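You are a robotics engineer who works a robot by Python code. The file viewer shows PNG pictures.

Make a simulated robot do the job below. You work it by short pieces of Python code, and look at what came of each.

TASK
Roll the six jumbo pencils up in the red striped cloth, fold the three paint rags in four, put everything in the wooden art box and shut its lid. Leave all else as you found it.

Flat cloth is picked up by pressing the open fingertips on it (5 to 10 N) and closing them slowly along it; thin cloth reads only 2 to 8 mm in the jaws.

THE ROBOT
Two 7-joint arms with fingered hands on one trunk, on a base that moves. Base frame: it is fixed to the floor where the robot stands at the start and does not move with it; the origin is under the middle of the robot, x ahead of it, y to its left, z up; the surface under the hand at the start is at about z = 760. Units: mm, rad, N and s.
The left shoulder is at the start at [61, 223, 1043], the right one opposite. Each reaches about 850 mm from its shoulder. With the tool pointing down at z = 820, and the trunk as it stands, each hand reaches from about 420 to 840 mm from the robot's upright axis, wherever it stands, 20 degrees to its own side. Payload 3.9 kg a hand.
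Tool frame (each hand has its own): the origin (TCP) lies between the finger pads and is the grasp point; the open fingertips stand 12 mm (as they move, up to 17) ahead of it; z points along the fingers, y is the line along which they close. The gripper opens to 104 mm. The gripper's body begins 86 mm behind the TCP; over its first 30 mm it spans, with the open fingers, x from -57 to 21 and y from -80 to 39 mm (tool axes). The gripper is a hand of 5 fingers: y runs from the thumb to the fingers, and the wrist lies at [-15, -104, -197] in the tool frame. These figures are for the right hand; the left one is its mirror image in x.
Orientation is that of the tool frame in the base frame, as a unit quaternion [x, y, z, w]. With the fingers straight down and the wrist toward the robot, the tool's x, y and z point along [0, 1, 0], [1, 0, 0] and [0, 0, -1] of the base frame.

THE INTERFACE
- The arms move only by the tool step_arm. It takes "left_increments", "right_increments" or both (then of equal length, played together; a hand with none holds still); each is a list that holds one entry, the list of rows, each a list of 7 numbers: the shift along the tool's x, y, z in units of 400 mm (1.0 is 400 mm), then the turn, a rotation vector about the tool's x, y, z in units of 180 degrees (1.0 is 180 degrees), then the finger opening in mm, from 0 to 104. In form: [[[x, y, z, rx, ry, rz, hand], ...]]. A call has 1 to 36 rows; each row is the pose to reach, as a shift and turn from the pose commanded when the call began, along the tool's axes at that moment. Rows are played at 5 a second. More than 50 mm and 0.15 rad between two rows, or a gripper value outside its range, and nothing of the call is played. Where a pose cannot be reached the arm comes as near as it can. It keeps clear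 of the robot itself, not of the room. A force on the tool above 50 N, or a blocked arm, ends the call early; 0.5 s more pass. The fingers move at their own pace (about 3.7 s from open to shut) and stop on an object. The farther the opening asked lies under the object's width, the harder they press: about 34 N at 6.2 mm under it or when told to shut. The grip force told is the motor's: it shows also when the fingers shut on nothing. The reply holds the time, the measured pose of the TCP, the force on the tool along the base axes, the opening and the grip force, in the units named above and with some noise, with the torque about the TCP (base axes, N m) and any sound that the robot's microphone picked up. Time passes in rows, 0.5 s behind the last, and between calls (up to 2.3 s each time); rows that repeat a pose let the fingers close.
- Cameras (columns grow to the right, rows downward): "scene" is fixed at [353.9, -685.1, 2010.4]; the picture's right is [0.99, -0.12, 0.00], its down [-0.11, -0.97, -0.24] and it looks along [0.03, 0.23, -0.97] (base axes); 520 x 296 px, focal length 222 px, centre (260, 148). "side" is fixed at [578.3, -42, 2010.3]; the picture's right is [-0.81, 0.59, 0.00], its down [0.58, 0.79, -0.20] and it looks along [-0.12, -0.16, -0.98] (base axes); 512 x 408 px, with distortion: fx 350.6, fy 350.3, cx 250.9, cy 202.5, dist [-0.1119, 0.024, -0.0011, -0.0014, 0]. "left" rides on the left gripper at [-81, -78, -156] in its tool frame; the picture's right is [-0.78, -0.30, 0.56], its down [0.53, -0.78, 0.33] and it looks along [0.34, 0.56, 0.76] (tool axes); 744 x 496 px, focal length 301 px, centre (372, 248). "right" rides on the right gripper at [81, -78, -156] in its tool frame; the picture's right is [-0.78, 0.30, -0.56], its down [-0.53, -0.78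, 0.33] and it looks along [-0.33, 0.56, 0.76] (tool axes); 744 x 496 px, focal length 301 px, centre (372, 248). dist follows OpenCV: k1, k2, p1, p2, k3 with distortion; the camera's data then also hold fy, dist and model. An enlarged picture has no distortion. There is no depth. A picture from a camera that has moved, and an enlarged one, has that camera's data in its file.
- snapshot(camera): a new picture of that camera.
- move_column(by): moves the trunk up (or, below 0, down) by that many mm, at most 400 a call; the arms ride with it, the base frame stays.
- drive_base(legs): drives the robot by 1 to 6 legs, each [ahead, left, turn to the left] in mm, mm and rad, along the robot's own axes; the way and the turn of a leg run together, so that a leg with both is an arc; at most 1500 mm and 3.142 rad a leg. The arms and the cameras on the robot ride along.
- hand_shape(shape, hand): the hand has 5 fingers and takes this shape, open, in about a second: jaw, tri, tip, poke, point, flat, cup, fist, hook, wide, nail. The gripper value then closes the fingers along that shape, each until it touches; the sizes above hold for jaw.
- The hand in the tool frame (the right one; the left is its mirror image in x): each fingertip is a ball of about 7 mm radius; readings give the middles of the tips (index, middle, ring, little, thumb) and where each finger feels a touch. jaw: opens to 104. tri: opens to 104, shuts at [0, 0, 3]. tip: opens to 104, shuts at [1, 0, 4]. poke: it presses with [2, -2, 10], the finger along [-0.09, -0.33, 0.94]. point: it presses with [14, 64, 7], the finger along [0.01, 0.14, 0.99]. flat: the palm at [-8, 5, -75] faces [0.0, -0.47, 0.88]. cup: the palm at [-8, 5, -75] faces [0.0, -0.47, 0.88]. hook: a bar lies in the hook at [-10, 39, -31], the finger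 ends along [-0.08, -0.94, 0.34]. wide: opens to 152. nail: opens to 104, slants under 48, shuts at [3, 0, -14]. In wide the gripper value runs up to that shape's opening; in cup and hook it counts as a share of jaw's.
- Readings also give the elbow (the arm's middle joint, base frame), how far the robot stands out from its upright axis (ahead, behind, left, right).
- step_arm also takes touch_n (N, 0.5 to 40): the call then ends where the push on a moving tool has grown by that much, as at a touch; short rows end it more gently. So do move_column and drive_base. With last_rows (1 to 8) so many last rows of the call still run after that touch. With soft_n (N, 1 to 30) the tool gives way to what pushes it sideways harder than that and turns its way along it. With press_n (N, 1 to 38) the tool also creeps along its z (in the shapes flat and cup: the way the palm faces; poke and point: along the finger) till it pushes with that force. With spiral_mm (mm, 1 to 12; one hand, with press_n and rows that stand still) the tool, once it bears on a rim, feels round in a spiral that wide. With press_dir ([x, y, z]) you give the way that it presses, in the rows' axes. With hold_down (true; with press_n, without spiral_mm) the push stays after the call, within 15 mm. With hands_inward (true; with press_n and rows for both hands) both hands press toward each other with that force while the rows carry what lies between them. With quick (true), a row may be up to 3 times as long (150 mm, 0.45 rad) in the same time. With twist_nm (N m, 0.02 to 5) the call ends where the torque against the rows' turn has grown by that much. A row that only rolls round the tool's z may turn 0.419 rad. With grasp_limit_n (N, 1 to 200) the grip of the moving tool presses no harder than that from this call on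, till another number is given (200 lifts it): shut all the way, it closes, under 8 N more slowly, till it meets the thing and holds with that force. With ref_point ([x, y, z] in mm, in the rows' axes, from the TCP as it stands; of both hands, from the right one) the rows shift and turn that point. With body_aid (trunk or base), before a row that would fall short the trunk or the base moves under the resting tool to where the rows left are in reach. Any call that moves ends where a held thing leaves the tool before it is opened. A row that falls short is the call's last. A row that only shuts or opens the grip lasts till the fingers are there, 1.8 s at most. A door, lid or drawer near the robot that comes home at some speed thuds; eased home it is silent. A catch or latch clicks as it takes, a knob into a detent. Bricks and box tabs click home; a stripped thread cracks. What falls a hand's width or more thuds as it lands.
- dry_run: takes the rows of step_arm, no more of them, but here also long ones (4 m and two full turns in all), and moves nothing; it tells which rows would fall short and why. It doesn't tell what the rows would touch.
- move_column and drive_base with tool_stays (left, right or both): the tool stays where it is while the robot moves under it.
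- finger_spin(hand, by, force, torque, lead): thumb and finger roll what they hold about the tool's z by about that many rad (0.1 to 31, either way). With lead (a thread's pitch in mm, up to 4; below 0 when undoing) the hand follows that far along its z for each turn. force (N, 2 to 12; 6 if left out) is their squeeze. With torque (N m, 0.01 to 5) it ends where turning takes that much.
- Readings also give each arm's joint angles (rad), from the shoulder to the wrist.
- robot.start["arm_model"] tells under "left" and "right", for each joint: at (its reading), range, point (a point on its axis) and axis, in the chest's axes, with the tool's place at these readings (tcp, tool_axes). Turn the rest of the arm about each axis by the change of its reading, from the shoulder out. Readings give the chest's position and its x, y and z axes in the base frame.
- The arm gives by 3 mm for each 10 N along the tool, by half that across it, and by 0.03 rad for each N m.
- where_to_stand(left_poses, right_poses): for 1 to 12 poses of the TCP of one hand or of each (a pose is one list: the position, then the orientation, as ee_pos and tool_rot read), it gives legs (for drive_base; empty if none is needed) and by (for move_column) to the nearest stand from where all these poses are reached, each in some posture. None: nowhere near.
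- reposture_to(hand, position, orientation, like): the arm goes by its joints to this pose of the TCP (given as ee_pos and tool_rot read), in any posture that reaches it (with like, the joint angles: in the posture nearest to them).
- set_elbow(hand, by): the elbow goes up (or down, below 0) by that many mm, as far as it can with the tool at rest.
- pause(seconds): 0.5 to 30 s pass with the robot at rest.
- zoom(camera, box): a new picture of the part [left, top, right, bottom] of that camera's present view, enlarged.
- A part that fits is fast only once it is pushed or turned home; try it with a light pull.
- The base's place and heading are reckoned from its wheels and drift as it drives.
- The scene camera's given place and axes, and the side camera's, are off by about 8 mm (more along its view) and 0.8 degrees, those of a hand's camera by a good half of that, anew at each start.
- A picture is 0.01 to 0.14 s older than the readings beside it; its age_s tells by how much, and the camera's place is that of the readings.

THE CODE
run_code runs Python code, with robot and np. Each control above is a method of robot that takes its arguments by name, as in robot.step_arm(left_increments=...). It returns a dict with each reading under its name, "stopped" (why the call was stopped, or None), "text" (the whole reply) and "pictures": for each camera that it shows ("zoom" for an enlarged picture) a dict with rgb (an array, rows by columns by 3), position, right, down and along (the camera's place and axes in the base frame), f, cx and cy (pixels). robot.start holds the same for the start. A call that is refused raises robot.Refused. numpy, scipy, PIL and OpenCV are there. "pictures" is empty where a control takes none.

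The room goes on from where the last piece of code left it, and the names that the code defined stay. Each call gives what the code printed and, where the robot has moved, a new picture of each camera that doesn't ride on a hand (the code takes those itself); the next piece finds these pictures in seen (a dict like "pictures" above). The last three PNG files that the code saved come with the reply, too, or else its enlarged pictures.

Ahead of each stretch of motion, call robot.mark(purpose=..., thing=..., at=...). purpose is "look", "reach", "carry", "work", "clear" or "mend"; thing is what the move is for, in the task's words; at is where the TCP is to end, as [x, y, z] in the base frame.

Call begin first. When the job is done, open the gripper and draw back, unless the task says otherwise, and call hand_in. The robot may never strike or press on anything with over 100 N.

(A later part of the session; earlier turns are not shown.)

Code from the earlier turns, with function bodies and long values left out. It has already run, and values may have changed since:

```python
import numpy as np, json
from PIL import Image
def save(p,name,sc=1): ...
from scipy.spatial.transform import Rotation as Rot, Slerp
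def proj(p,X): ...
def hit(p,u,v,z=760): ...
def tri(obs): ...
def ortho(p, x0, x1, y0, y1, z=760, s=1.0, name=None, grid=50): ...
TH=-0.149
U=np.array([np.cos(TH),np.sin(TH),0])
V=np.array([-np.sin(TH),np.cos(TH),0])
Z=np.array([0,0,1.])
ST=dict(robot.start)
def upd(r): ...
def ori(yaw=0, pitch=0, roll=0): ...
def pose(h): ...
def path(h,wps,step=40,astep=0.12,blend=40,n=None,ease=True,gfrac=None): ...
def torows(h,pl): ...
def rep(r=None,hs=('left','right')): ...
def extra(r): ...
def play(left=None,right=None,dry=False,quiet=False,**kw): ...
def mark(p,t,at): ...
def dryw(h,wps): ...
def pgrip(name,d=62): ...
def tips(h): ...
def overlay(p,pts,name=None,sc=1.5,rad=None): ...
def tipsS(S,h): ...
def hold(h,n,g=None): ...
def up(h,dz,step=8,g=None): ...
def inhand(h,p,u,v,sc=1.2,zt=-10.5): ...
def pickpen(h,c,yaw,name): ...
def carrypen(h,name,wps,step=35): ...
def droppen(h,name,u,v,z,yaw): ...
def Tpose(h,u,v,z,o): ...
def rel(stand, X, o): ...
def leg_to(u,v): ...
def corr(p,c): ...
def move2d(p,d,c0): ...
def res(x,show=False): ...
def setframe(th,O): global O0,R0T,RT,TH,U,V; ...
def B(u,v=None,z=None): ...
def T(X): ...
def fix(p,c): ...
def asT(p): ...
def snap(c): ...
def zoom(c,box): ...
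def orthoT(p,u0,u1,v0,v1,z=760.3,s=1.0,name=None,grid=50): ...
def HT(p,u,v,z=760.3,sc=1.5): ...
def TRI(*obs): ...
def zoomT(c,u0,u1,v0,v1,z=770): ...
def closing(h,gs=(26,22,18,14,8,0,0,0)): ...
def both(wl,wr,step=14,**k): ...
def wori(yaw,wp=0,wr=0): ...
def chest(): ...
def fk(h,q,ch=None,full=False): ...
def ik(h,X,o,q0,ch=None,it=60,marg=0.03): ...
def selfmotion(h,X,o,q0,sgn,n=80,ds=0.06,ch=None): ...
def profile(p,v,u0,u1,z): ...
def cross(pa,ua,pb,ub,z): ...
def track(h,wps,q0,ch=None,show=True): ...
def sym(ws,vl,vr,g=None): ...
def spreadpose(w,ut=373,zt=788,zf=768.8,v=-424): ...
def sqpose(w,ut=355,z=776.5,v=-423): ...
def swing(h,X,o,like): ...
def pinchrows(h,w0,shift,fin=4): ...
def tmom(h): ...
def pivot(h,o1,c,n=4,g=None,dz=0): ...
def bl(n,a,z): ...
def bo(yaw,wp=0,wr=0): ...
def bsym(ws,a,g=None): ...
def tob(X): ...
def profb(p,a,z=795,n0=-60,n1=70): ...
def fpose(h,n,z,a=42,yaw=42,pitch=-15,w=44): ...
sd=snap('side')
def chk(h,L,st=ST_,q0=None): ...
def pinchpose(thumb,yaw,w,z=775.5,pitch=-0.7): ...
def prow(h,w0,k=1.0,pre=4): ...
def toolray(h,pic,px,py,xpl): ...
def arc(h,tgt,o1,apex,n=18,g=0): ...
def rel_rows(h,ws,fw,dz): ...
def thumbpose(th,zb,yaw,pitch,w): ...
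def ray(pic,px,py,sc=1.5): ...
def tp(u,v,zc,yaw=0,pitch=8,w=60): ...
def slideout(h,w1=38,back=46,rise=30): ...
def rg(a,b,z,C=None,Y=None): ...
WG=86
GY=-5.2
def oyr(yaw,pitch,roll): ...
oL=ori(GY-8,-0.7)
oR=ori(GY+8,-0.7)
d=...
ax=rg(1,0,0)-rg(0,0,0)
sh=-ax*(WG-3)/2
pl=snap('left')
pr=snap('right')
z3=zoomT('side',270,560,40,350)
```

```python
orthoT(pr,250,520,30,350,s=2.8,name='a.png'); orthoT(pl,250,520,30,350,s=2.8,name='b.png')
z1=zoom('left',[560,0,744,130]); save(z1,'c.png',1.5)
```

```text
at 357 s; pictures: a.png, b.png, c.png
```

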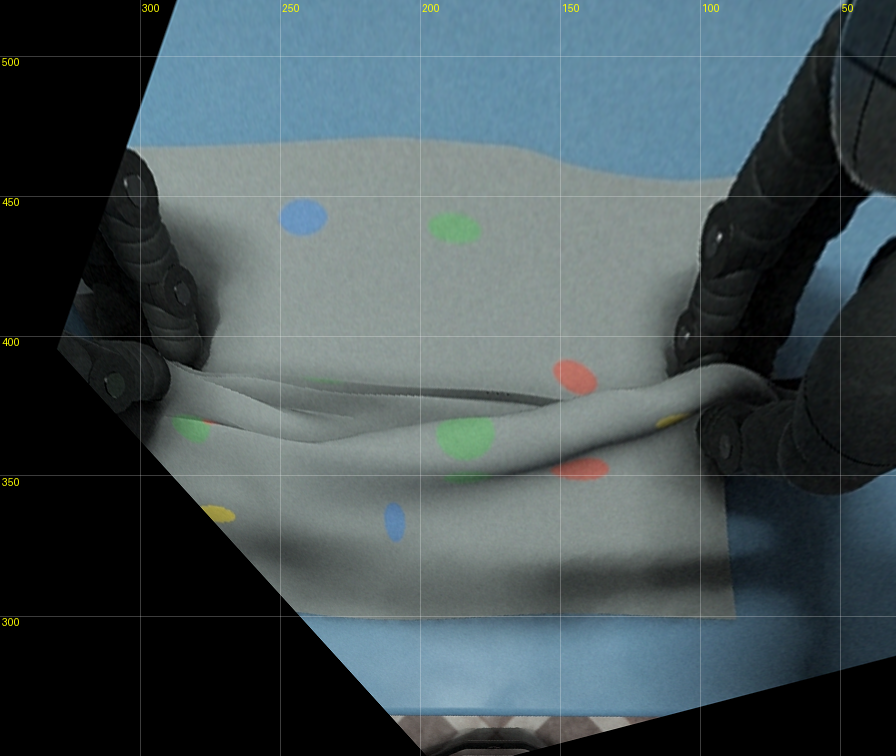

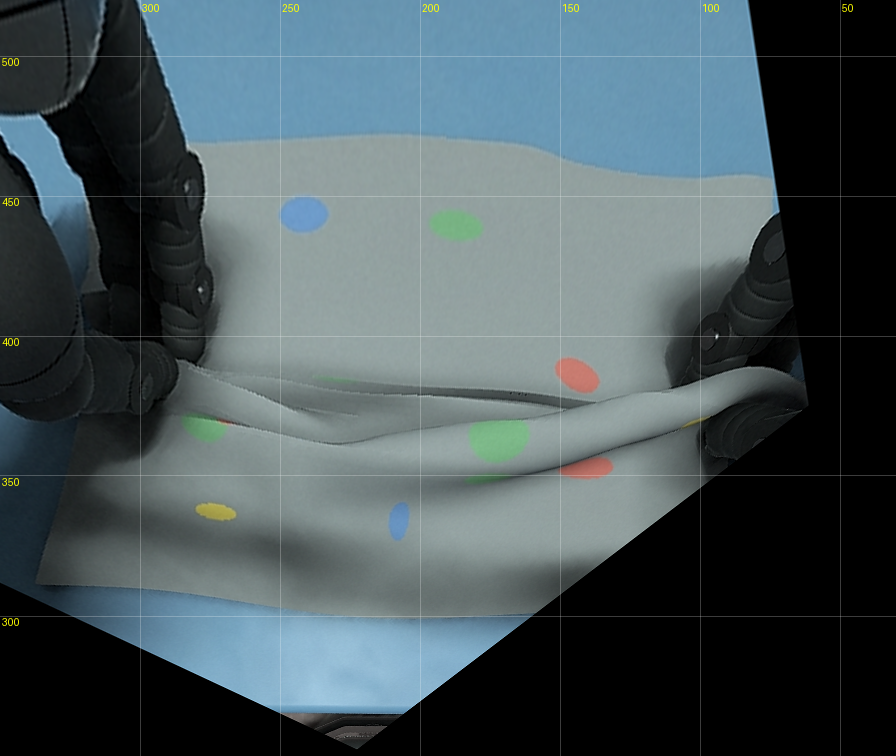

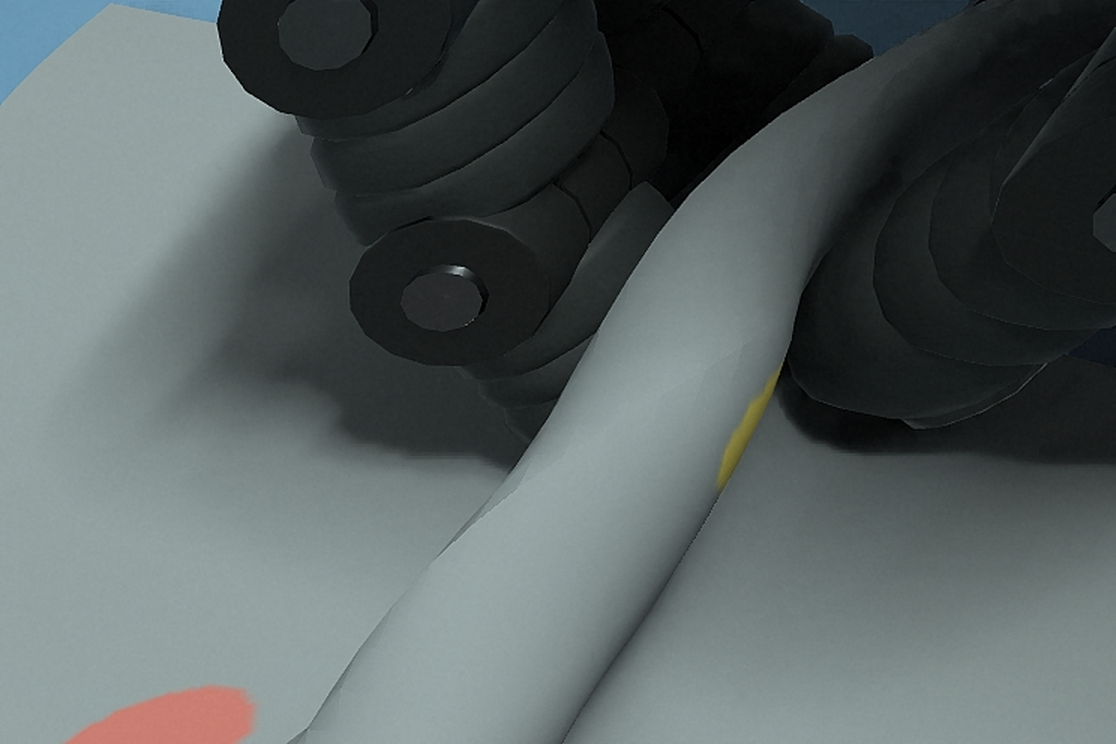

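```python
pL,_=pose('left'); pR,_=pose('right')
def two(u,z,wp,vl=289,vr=93): return (B(u,vl,z),wori(-8,wp),0),(B(u,vr,z),wori(8,wp),0)
k=[two(400,850,6),two(470,886,14),two(500,880,18),two(492,862,20),two(465,846,23),two(435,822,27),two(413,798,30),two(402,786,30)]
mark('work','grey paint rag',k[-1][1][0])
d=both([(pL+Z*25,None,0)]+[a for a,b in k],[(pR+Z*25,None,0)]+[b for a,b in k],step=13,astep=0.06,blend=16); n=len(d['left']); print(n)
i=int(np.argmax([T(x[0])[0] for x in d['left']]))+1; print(i)
r=play(**d,dry=True)
if 'every row' in r['text']:
    r=play(left=d['left'][:i],right=d['right'][:i]); rest=dict(left=d['left'][i:],right=d['right'][i:])
    pl=snap('left'); pr=snap('right'); save(pl,'l.png',1.5); save(pr,'r.png',1.5)
```

```text
28
16
DRY every row is in reach
left fingertips at the last pose, as now bent (base frame): [[447.0, 227.0, 783.0], [450.0, 244.0, 784.0], [408.0, 268.0, 838.0], [408.0, 280.0, 841.0], [436.0, 236.0, 781.0]]
right fingertips at the last pose, as now bent (base frame): [[422.0, 49.0, 785.0], [421.0, 32.0, 786.0], [372.0, 21.0, 838.0], [369.0, 10.0, 843.0], [406.0, 42.0, 780.0]]
  | left joints allow a turn about the tool's z of: [3.316, -2.269] / right joints allow a turn about the tool's z of: [2.443, -2.793]
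left T [496.6 288.7 871.6] F [-0.7  0.3 -0.2] w 8.2 gf 15.3 q [1.49, 0.66, -1.26, 1.82, 0.59, -1.25, 1.01]
right T [495.4  92.4 874.4] F [ 1.  -1.   0.7] w 11.5 gf 15.2 q [1.47, 0.52, -1.22, 1.78, 0.54, -1.34, 1.03]
at 360 s; pictures: scene, side, l.png, r.png
```

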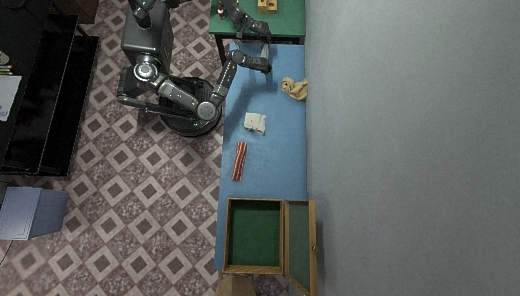

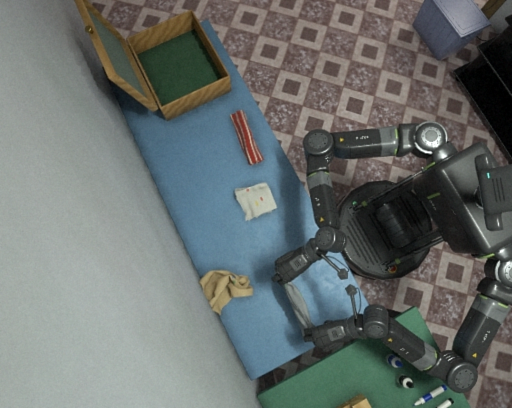

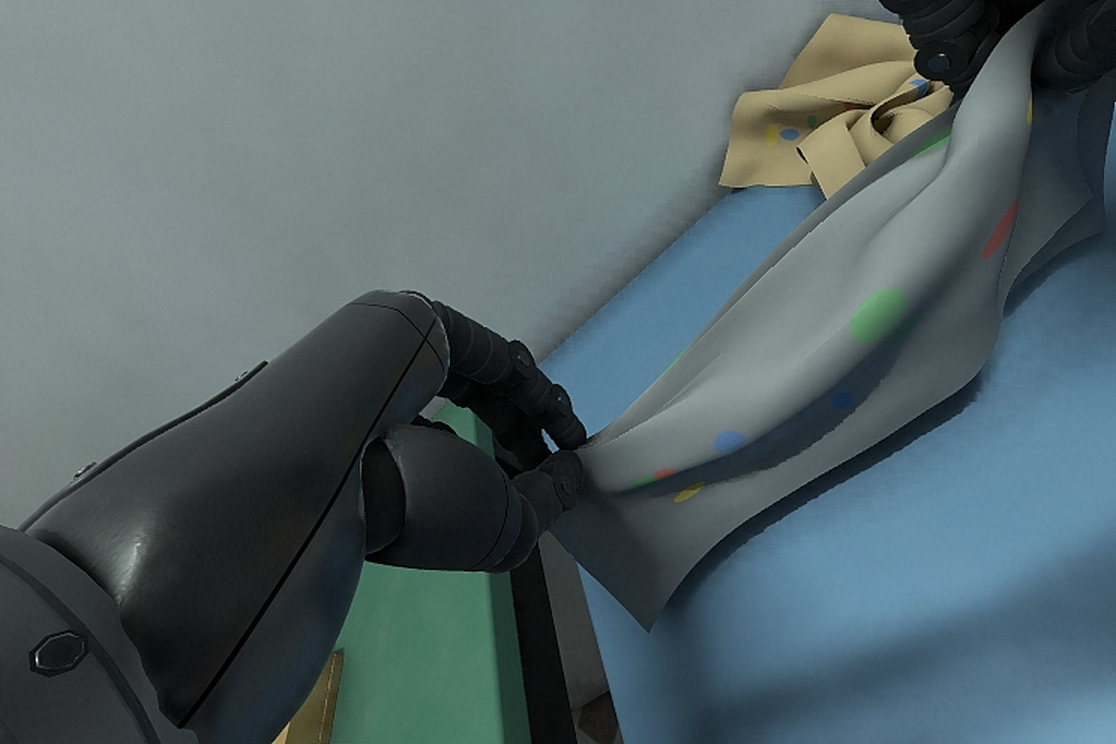

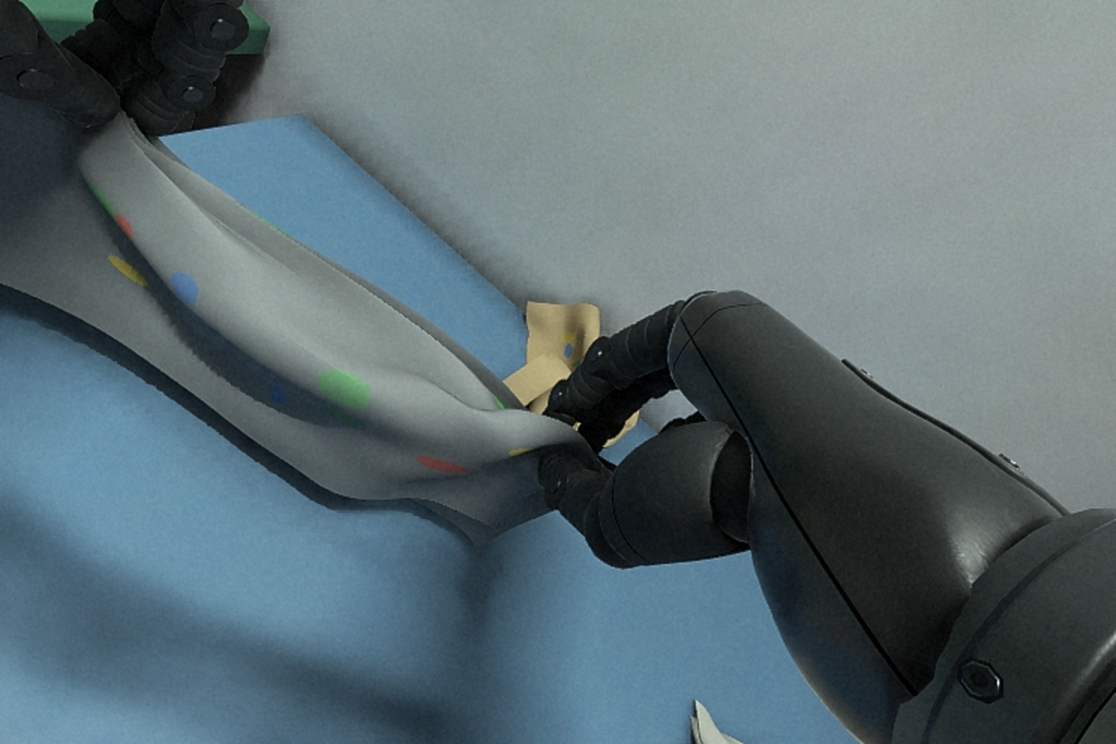

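```python
r=play(**rest)
pl=snap('left'); pr=snap('right'); save(pl,'l.png',1.5); save(pr,'r.png',1.5)
z3=zoomT('side',330,560,40,350); save(z3,'c.png',1.5)
```

```text
| left joints allow a turn about the tool's z of: [1.047, -0.873] / right joints allow a turn about the tool's z of: [0.873, -4.363] / the left forearm leant on something, up to 65 N / hardest press of base, trunk or arm so far: 62 N / stops so far: 1 / stopped in row 10 (left hand): the arm was blocked (forearm on something outside); the commanded pose is now the measured one
STOPPED: stopped in row 10 (left hand): the arm was blocked (forearm on something outside); the commanded pose is now the measured one
left T [428.9 290.3 823.8] F [-1.2  0.4 -1. ] w 8.2 gf 15.5 q [1.34, 0.79, -1.43, 2.14, 0.12, -1.27, 1.33]
right T [426.6  92.3 814.2] F [ 1.6 -1.1  1. ] w 11.5 gf 15.1 q [1.25, 0.61, -1.35, 2.08, 0.08, -1.39, 1.27]
at 364 s; hardest press of base, trunk or arm so far: 62 N; pictures: scene, side, l.png, r.png, c.png
```

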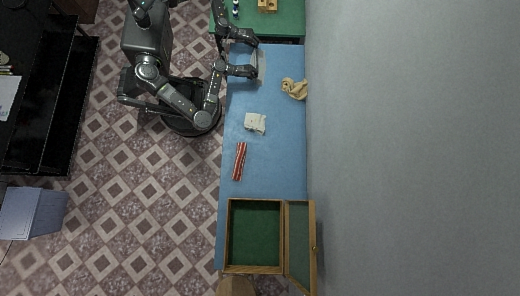

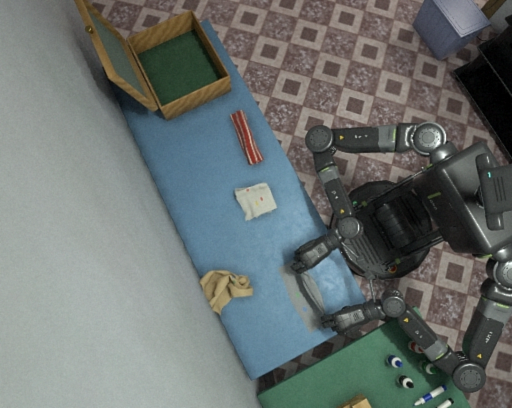

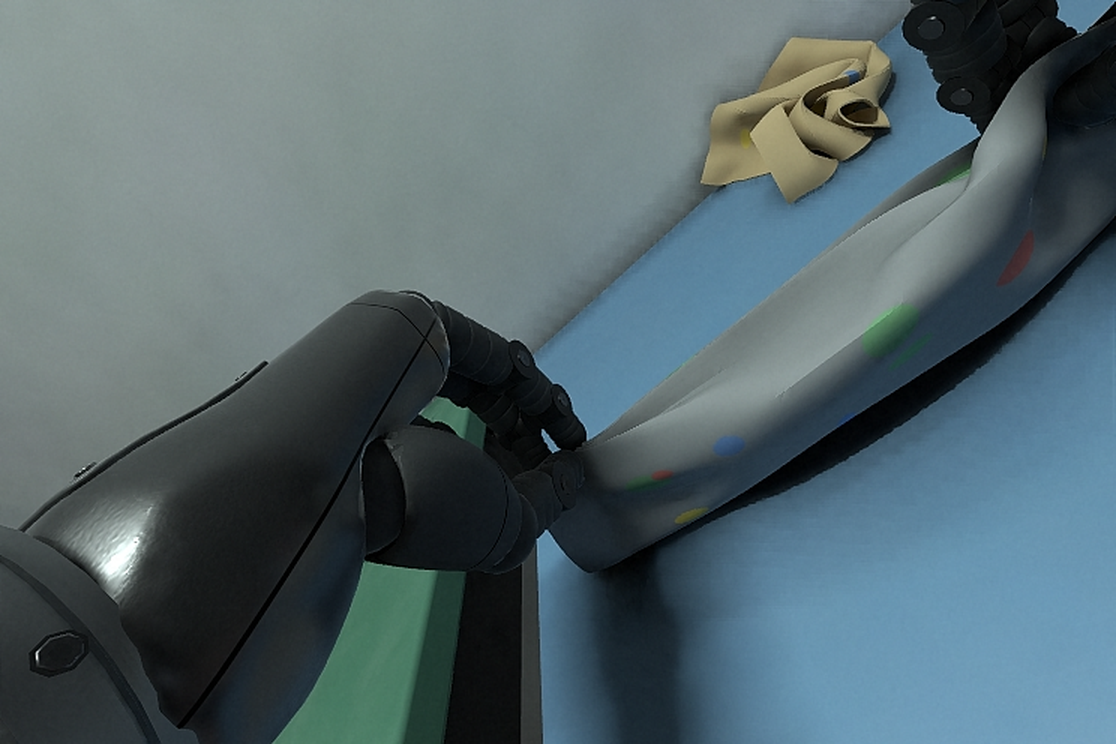

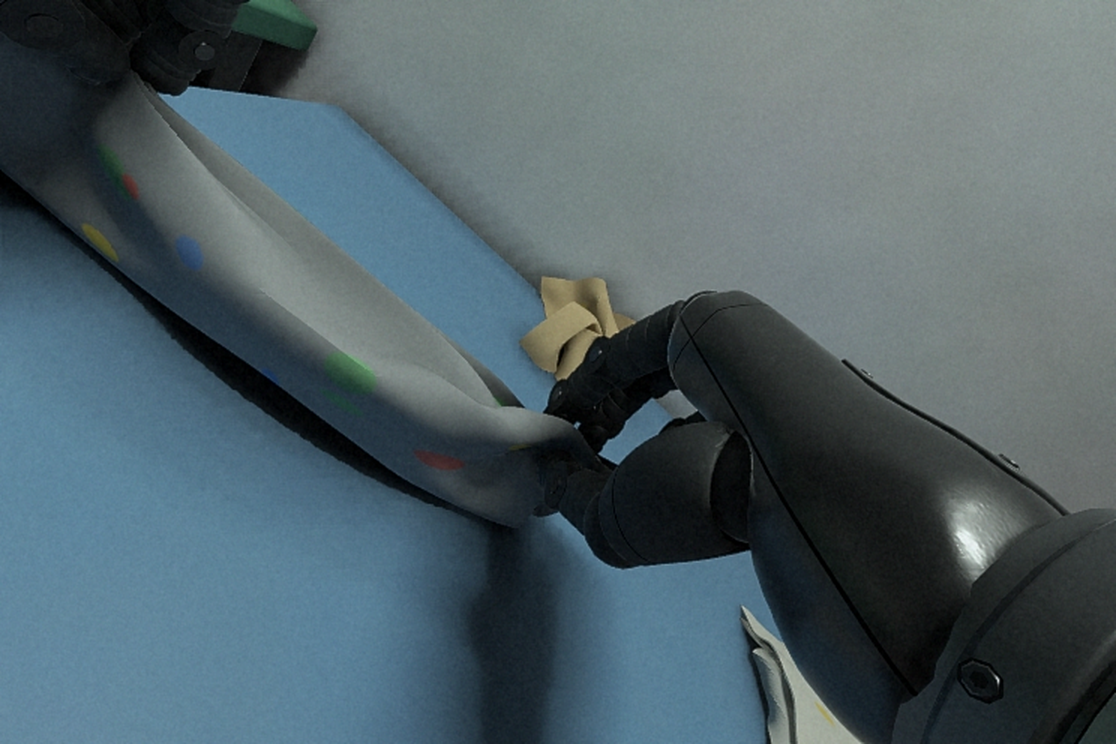

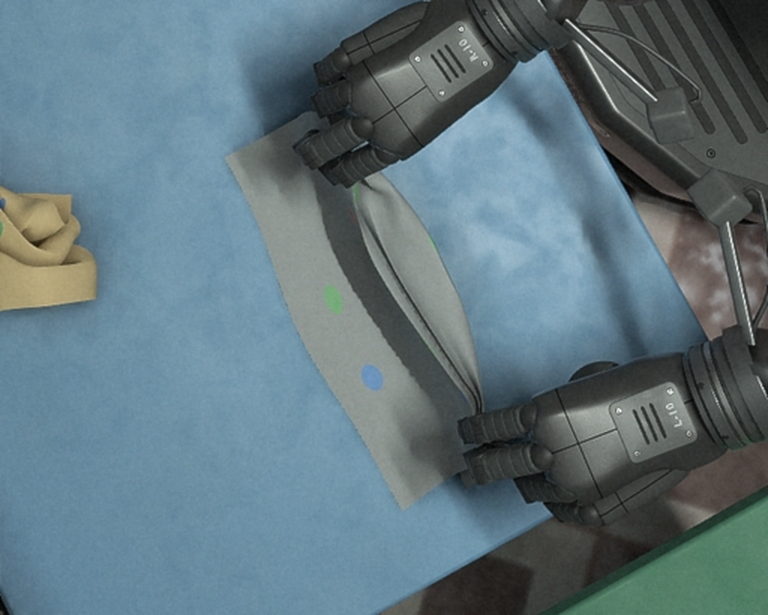

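```python
z1=zoom('side',[350,290,500,408]); save(z1,'a.png',1.5)
Image.fromarray(sd['rgb'][290:408,350:500]).resize((768,604),Image.LANCZOS).save('b.png')
z2=zoom('scene',[190,0,290,57]); save(z2,'c.png',1.5)
P,O,pts,axs=fk('left',ST['left_joint angles'],full=True); print(T(pts).round(0), T(ST['left_elbow']))
r=robot.snapshot(camera='left'); print(r['text'][:1500])
```

```text
[[ -75.  321. 1042.]
 [ -75.  391. 1042.]
 [ -12.  461. 1014.]
 [ 150.  610.  946.]
 [ 192.  521.  942.]
 [ 243.  322.  947.]
 [ 293.  317.  924.]] [148.7 608.1 947. ]
taken
at 364 s; hardest press of base, trunk or arm so far: 62 N; pictures: a.png, b.png, c.png
```

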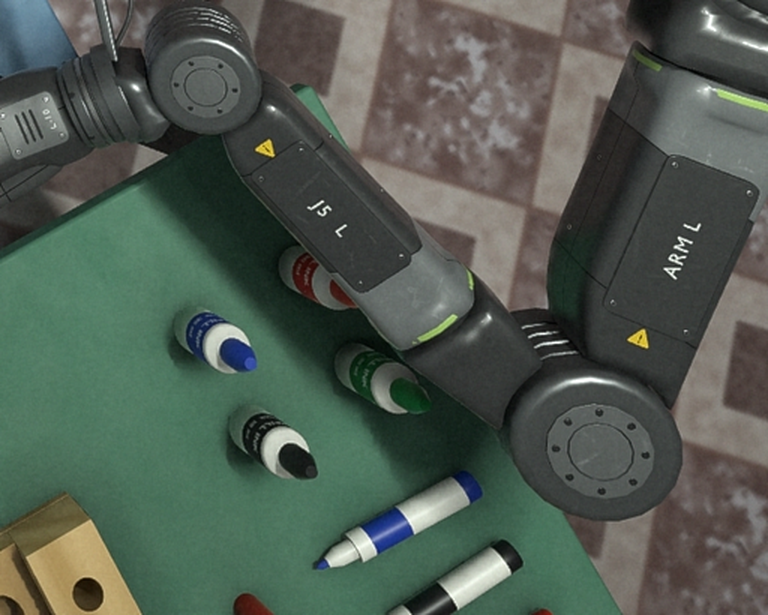

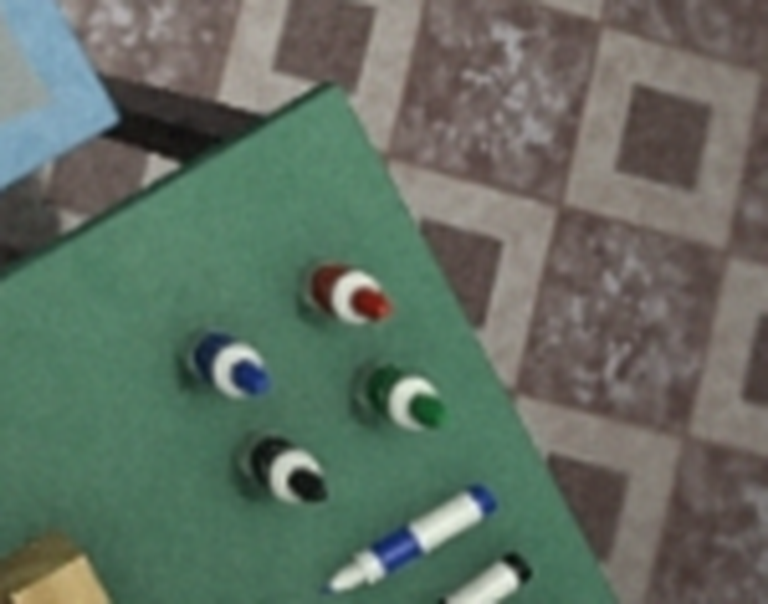

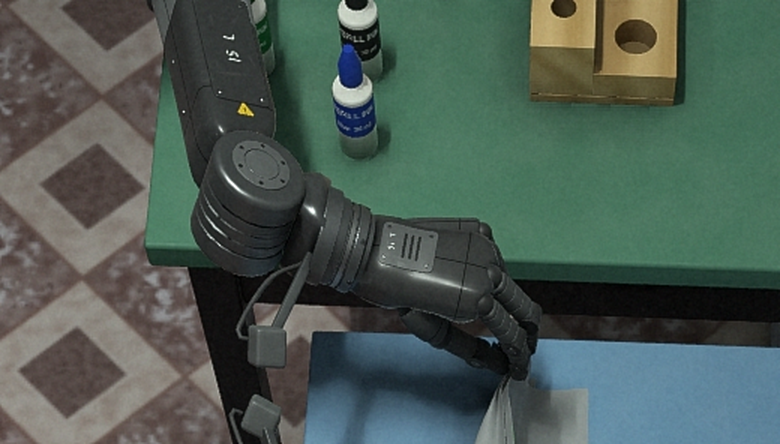

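```python
print('blue tip',TRI((z1,249,363,1.5),(z2,348,47,1.5)))
print('green corner',TRI((z1,300,86,1.5),(z2,147,247,1.5)))
BT=TRI((z1,249,363,1.5),(z2,348,47,1.5))[0]
for nm,px,py in[('red',385,308),('green',440,415),('blue',263,384),('black',322,492)]:
    print(nm,HT(sd,350+px/5.12,290+py/5.12,z=BT[2],sc=1))
print('now green',HT(z1,424,403,z=BT[2]),'black',HT(z1,311,471,z=BT[2]))
print('red body now',HT(z1,318,280,z=BT[2]-45),'before',HT(sd,350+340/5.12,290+292/5.12,z=BT[2]-45,sc=1),'| green body now',HT(z1,375,376,z=BT[2]-45),'before',HT(sd,350+395/5.12,290+392/5.12,z=BT[2]-45,sc=1))
p,o=pose('left')
for s in(1,-1):
    out=selfmotion('left',p,o,ST['left_joint angles'],s,n=16)
    for q,e,m in out[::5]: print(s,np.round(q,2),e.round(0),round(m,2))
```

```text
blue tip (array([303.6, 509.3, 897.5]), [0.9152640069561001, 0.9152640069561313])
green corner (array([138.1, 406.1, 799.8]), [3.0243045122360703, 3.024304512236047])
red [213.3 509.7 897.5]
green [215.4 582.3 897.5]
blue [302.9 509.5 897.5]
black [302.8 583.1 897.5]
now green [215.4 583.8 897.5] black [304.5 583.6 897.5]
red body now [221.2 504.9 852.5] before [219.3 505.  852.5] | green body now [220.9 575.5 852.5] before [219.3 576.6 852.5]
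1 [ 1.4  0.8 -1.5  2.1  0.1 -1.3  1.4] [153. 609. 953.] 0.38
1 [ 1.5  0.8 -1.7  2.1  0.1 -1.2  1.5] [165. 609. 989.] 0.38
1 [ 1.7  0.8 -1.9  2.1  0.2 -1.2  1.6] [ 175.  603. 1027.] 0.38
1 [ 1.9  0.7 -2.1  2.1  0.2 -1.2  1.8] [ 184.  592. 1065.] 0.38
-1 [ 1.3  0.8 -1.4  2.1  0.1 -1.3  1.3] [149. 607. 938.] 0.38
-1 [ 1.1  0.7 -1.2  2.1  0.1 -1.3  1.2] [136. 599. 901.] 0.38
-1 [ 1.   0.7 -1.   2.1  0.1 -1.3  1. ] [121. 584. 864.] 0.38
-1 [ 0.8  0.6 -0.8  2.1  0.  -1.3  0.8] [105. 561. 827.] 0.38
at 364 s; hardest press of base, trunk or arm so far: 62 N; pictures: none, as the robot has not moved
```

```python
BOT=np.array([[213,510,898],[215,583,898],[303,510,898],[303,583,898]],float)
def clr(q=None):
    pts=T(fk('left',ST['left_joint angles'] if q is None else q,full=True)[2]); best=1e9
    for a,b,rad in[(2,3,60),(3,5,48),(5,6,50)]:
        for X in BOT:
            t=np.clip((X-pts[a])@(pts[b]-pts[a])/np.sum((pts[b]-pts[a])**2),0,1); best=min(best,np.linalg.norm(pts[a]+t*(pts[b]-pts[a])-X)-rad)
    return round(best)
print('before',clr())
mark('mend','grey paint rag',pose('left')[0])
r=upd(robot.set_elbow(hand='left',by=100)); extra(r); rep(r); print(T(ST['left_elbow']),clr())
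z1=zoom('side',[350,290,500,408]); save(z1,'a.png',1.5)
```

```text
before 8
  | hardest press of base, trunk or arm so far: 62 N / stops so far: 1
left T [429.8 290.2 823.8] F [-1.6  0.3 -0.9] w 8.2 gf 14.8 q [1.79, 0.75, -1.96, 2.13, 0.17, -1.22, 1.7]
right T [427.1  92.5 813.6] F [ 1.5 -0.9  0.9] w 11.5 gf 15.0 q [1.25, 0.61, -1.36, 2.08, 0.08, -1.39, 1.27]
[ 176.5  598.  1046. ] 61
at 366 s; hardest press of base, trunk or arm so far: 62 N; pictures: scene, side, a.png
```

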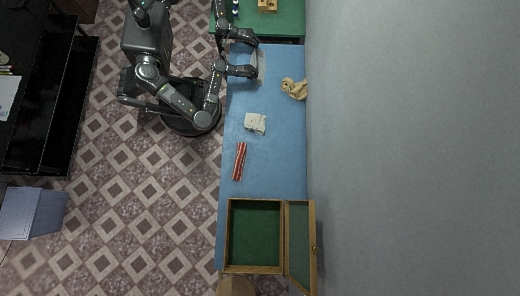

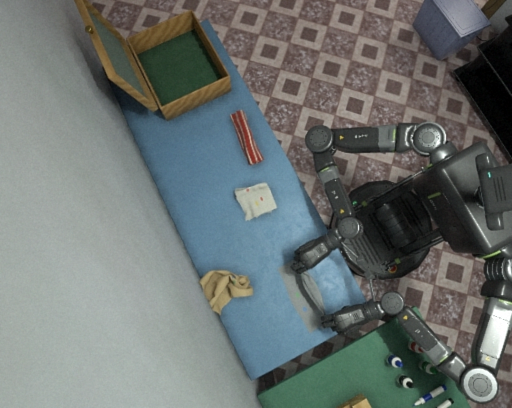

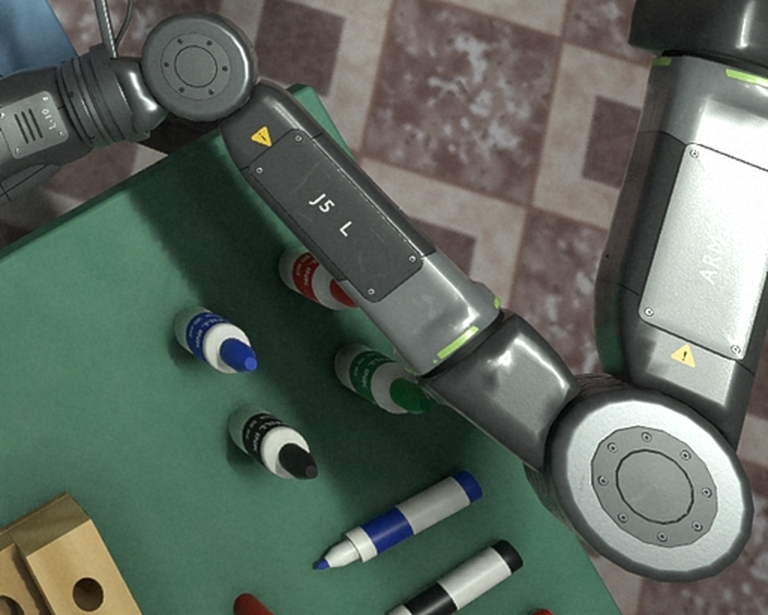

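```python
mark('work','grey paint rag',two(396,785,16)[1][0])
k=[two(412,802,20),two(396,785,16)]
d=both([a for a,b in k],[b for a,b in k],step=10,astep=0.06,blend=10); n=len(d['left']); print(n)
r=play(left=d['left'][:4],right=d['right'][:4],quiet=True); print(T(ST['left_elbow']),clr(),r.get('stopped'))
if clr()>35 and not r.get('stopped'):
    r=play(left=d['left'][4:],right=d['right'][4:]); print(T(ST['left_elbow']),clr())
pl=snap('left'); pr=snap('right'); save(pl,'l.png',1.5); save(pr,'r.png',1.5)
z3=zoomT('side',330,560,40,350); save(z3,'c.png',1.5)
```

```text
7
[ 177.7  596.1 1052. ] 66 None
  | left joints allow a turn about the tool's z of: [0.873, -1.745] / right joints allow a turn about the tool's z of: [0.698, -4.189] / hardest press of base, trunk or arm so far: 62 N / stops so far: 1
left T [396.4 289.  785.1] F [-0.8  0.2 -0.3] w 8.0 gf 14.9 q [1.8, 0.74, -1.97, 2.14, 0.4, -1.17, 1.64]
right T [396.2  93.4 785.1] F [ 0.9 -1.   0.6] w 11.5 gf 14.6 q [1.24, 0.61, -1.32, 2.08, 0.3, -1.44, 1.23]
[ 177.6  597.1 1048. ] 62
at 368 s; hardest press of base, trunk or arm so far: 62 N; pictures: scene, side, l.png, r.png, c.png
```

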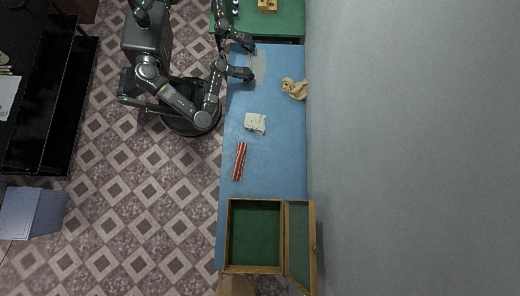

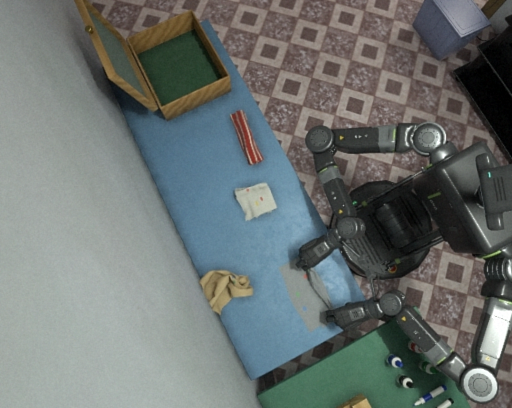

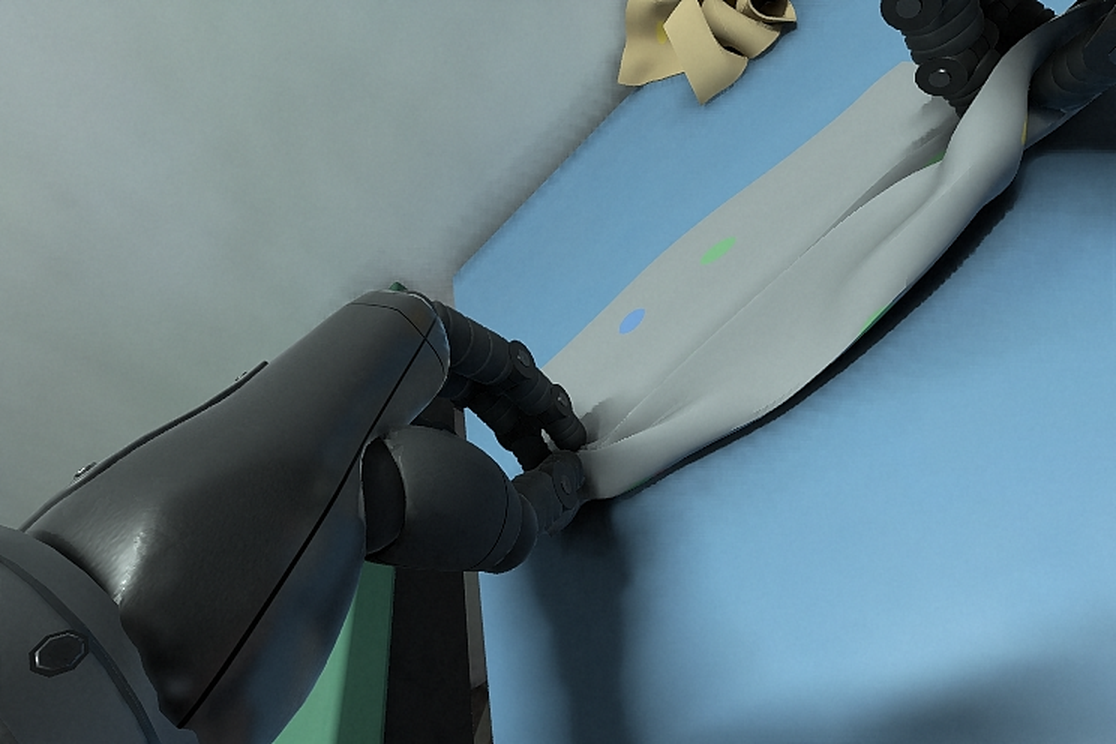

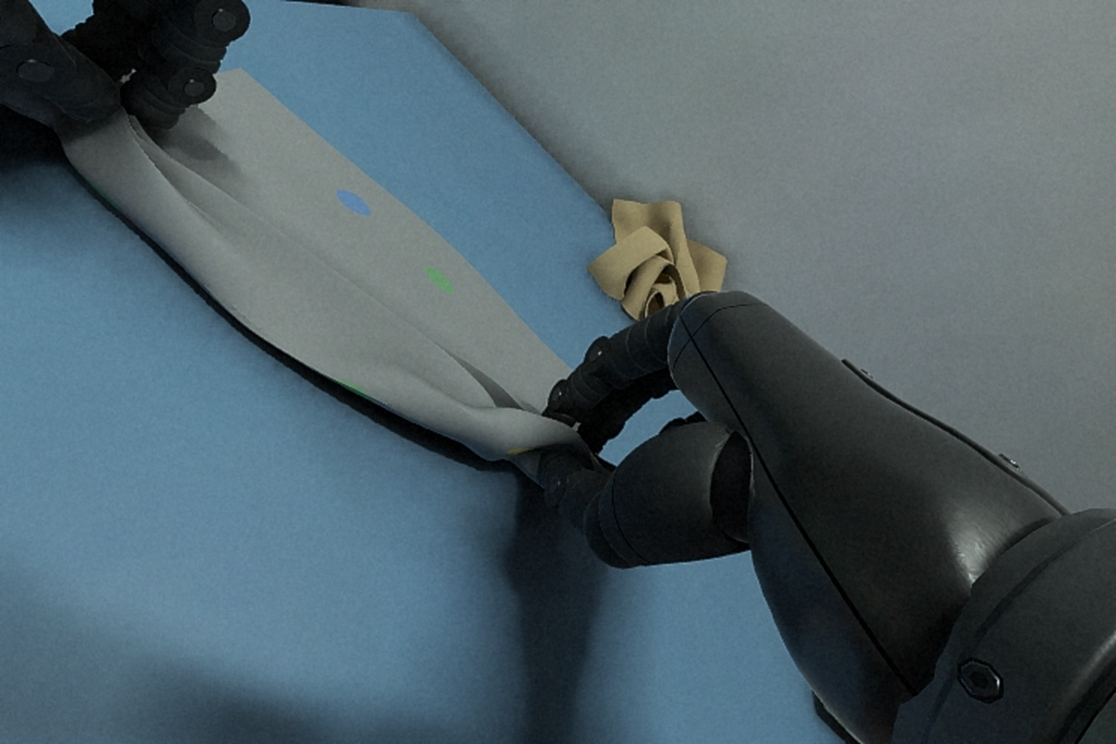

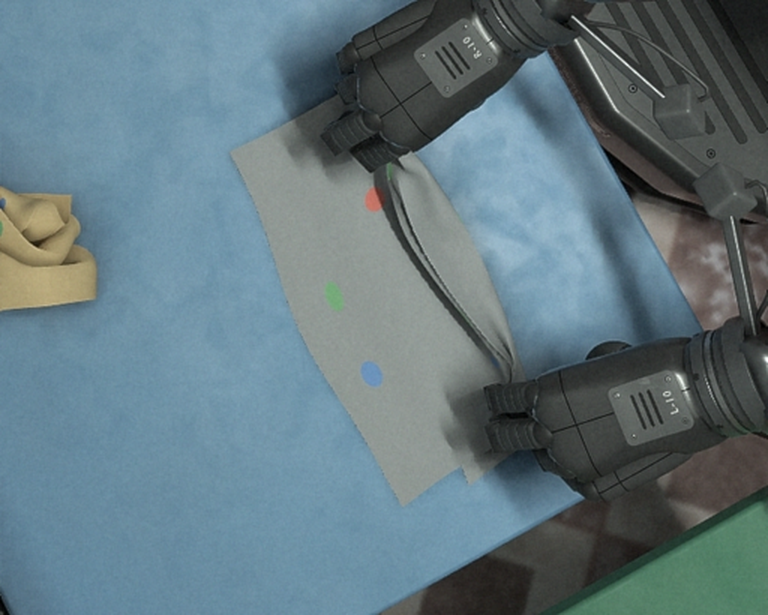

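```python
dl=slideout('left',w1=32,back=32,rise=45); dr=slideout('right',w1=32,back=32,rise=45)
mark('clear','grey paint rag',dr[-1][0])
r=play(left=dl,right=dr,dry=True)
if 'every row' in r['text']:
    r=play(left=dl,right=dr); print(T(ST['left_elbow']),clr())
    pl=snap('left'); pr=snap('right'); save(pl,'l.png',1.5); save(pr,'r.png',1.5)
    z3=zoomT('side',330,560,40,350); save(z3,'c.png',1.5)
```

```text
DRY every row is in reach
left fingertips at the last pose, as now bent (base frame): [[420.0, 234.0, 833.0], [421.0, 252.0, 833.0], [394.0, 273.0, 896.0], [396.0, 285.0, 900.0], [408.0, 243.0, 833.0]]
right fingertips at the last pose, as now bent (base frame): [[392.0, 52.0, 833.0], [391.0, 34.0, 833.0], [356.0, 21.0, 894.0], [353.0, 9.0, 899.0], [376.0, 45.0, 831.0]]
  | left joints allow a turn about the tool's z of: [0.873, -1.571] / right joints allow a turn about the tool's z of: [0.524, -4.189] / hardest press of base, trunk or arm so far: 62 N / stops so far: 1
left T [372.1 292.5 833.8] F [-0.6  0.1 -0.4] w 30.7 gf 0.1 q [1.91, 0.8, -1.92, 2.26, 0.53, -1.24, 1.6]
right T [370.7  89.8 832.3] F [ 0.8 -0.8  0.4] w 30.4 gf 0.1 q [1.31, 0.62, -1.26, 2.22, 0.4, -1.58, 1.23]
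[ 164.5  610.4 1074. ] 96
at 371 s; hardest press of base, trunk or arm so far: 62 N; pictures: scene, side, l.png, r.png, c.png
```

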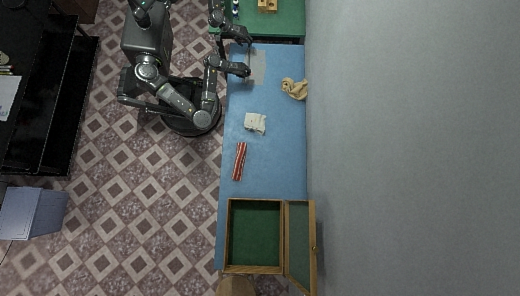

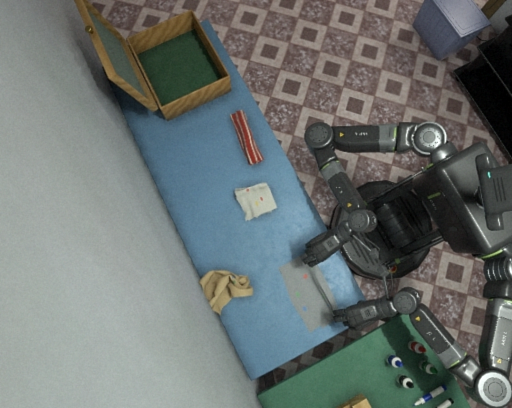

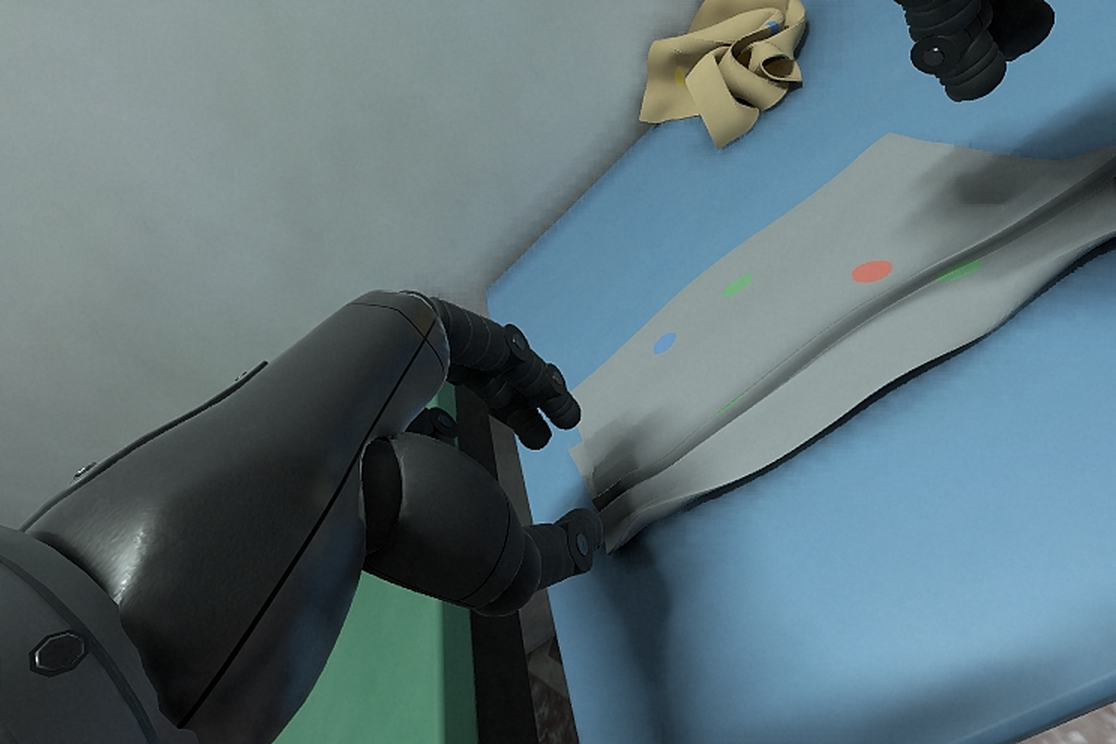

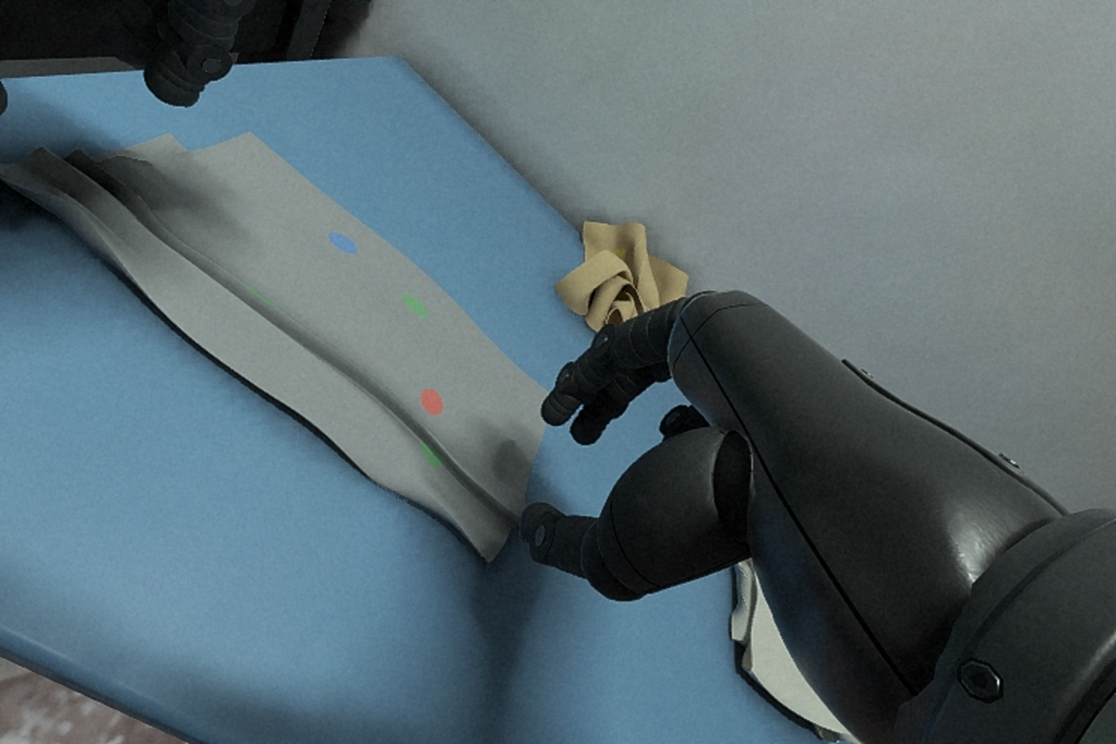

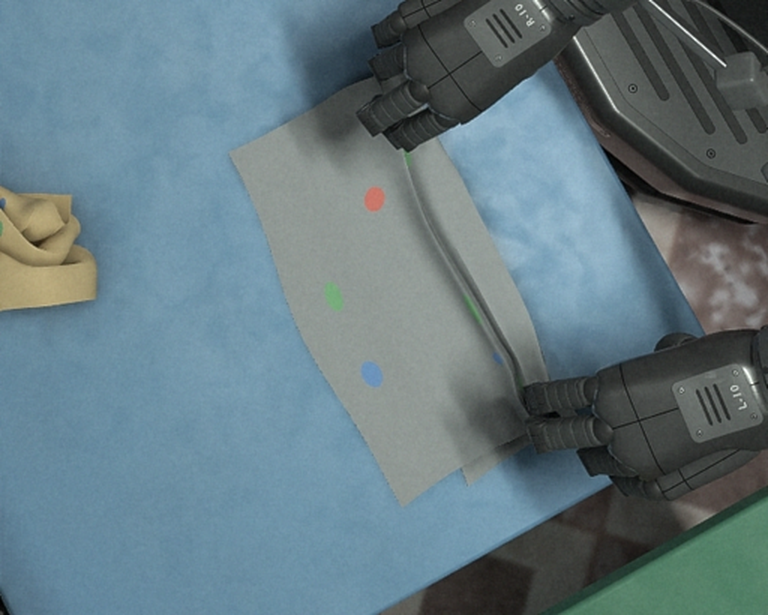

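```python
orthoT(pr,330,530,40,350,z=763,s=3,name='a.png'); orthoT(pl,330,530,40,350,z=763,s=3,name='b.png')
z1=zoom('right',[0,60,200,200]); save(z1,'c.png',1.5)
print('green ridge',TRI((pl,960,270,1.5),(pr,431,455,1.5)),'red',TRI((pl,872,271,1.5),(pr,431,402,1.5)),'bot corner',TRI((pl,568,450,1.5),(pr,170,133,1.5)))
```

```text
green ridge (array([382.1, 124.6, 769.1]), [0.39541120611801445, 0.3954112061182068]) red (array([412.1, 139.1, 765.3]), [0.504227292010049, 0.5042272920100168]) bot corner (array([450.3, 323.1, 761.7]), [0.3239607628061474, 0.3239607628060836])
at 371 s; hardest press of base, trunk or arm so far: 62 N; pictures: a.png, b.png, c.png
```

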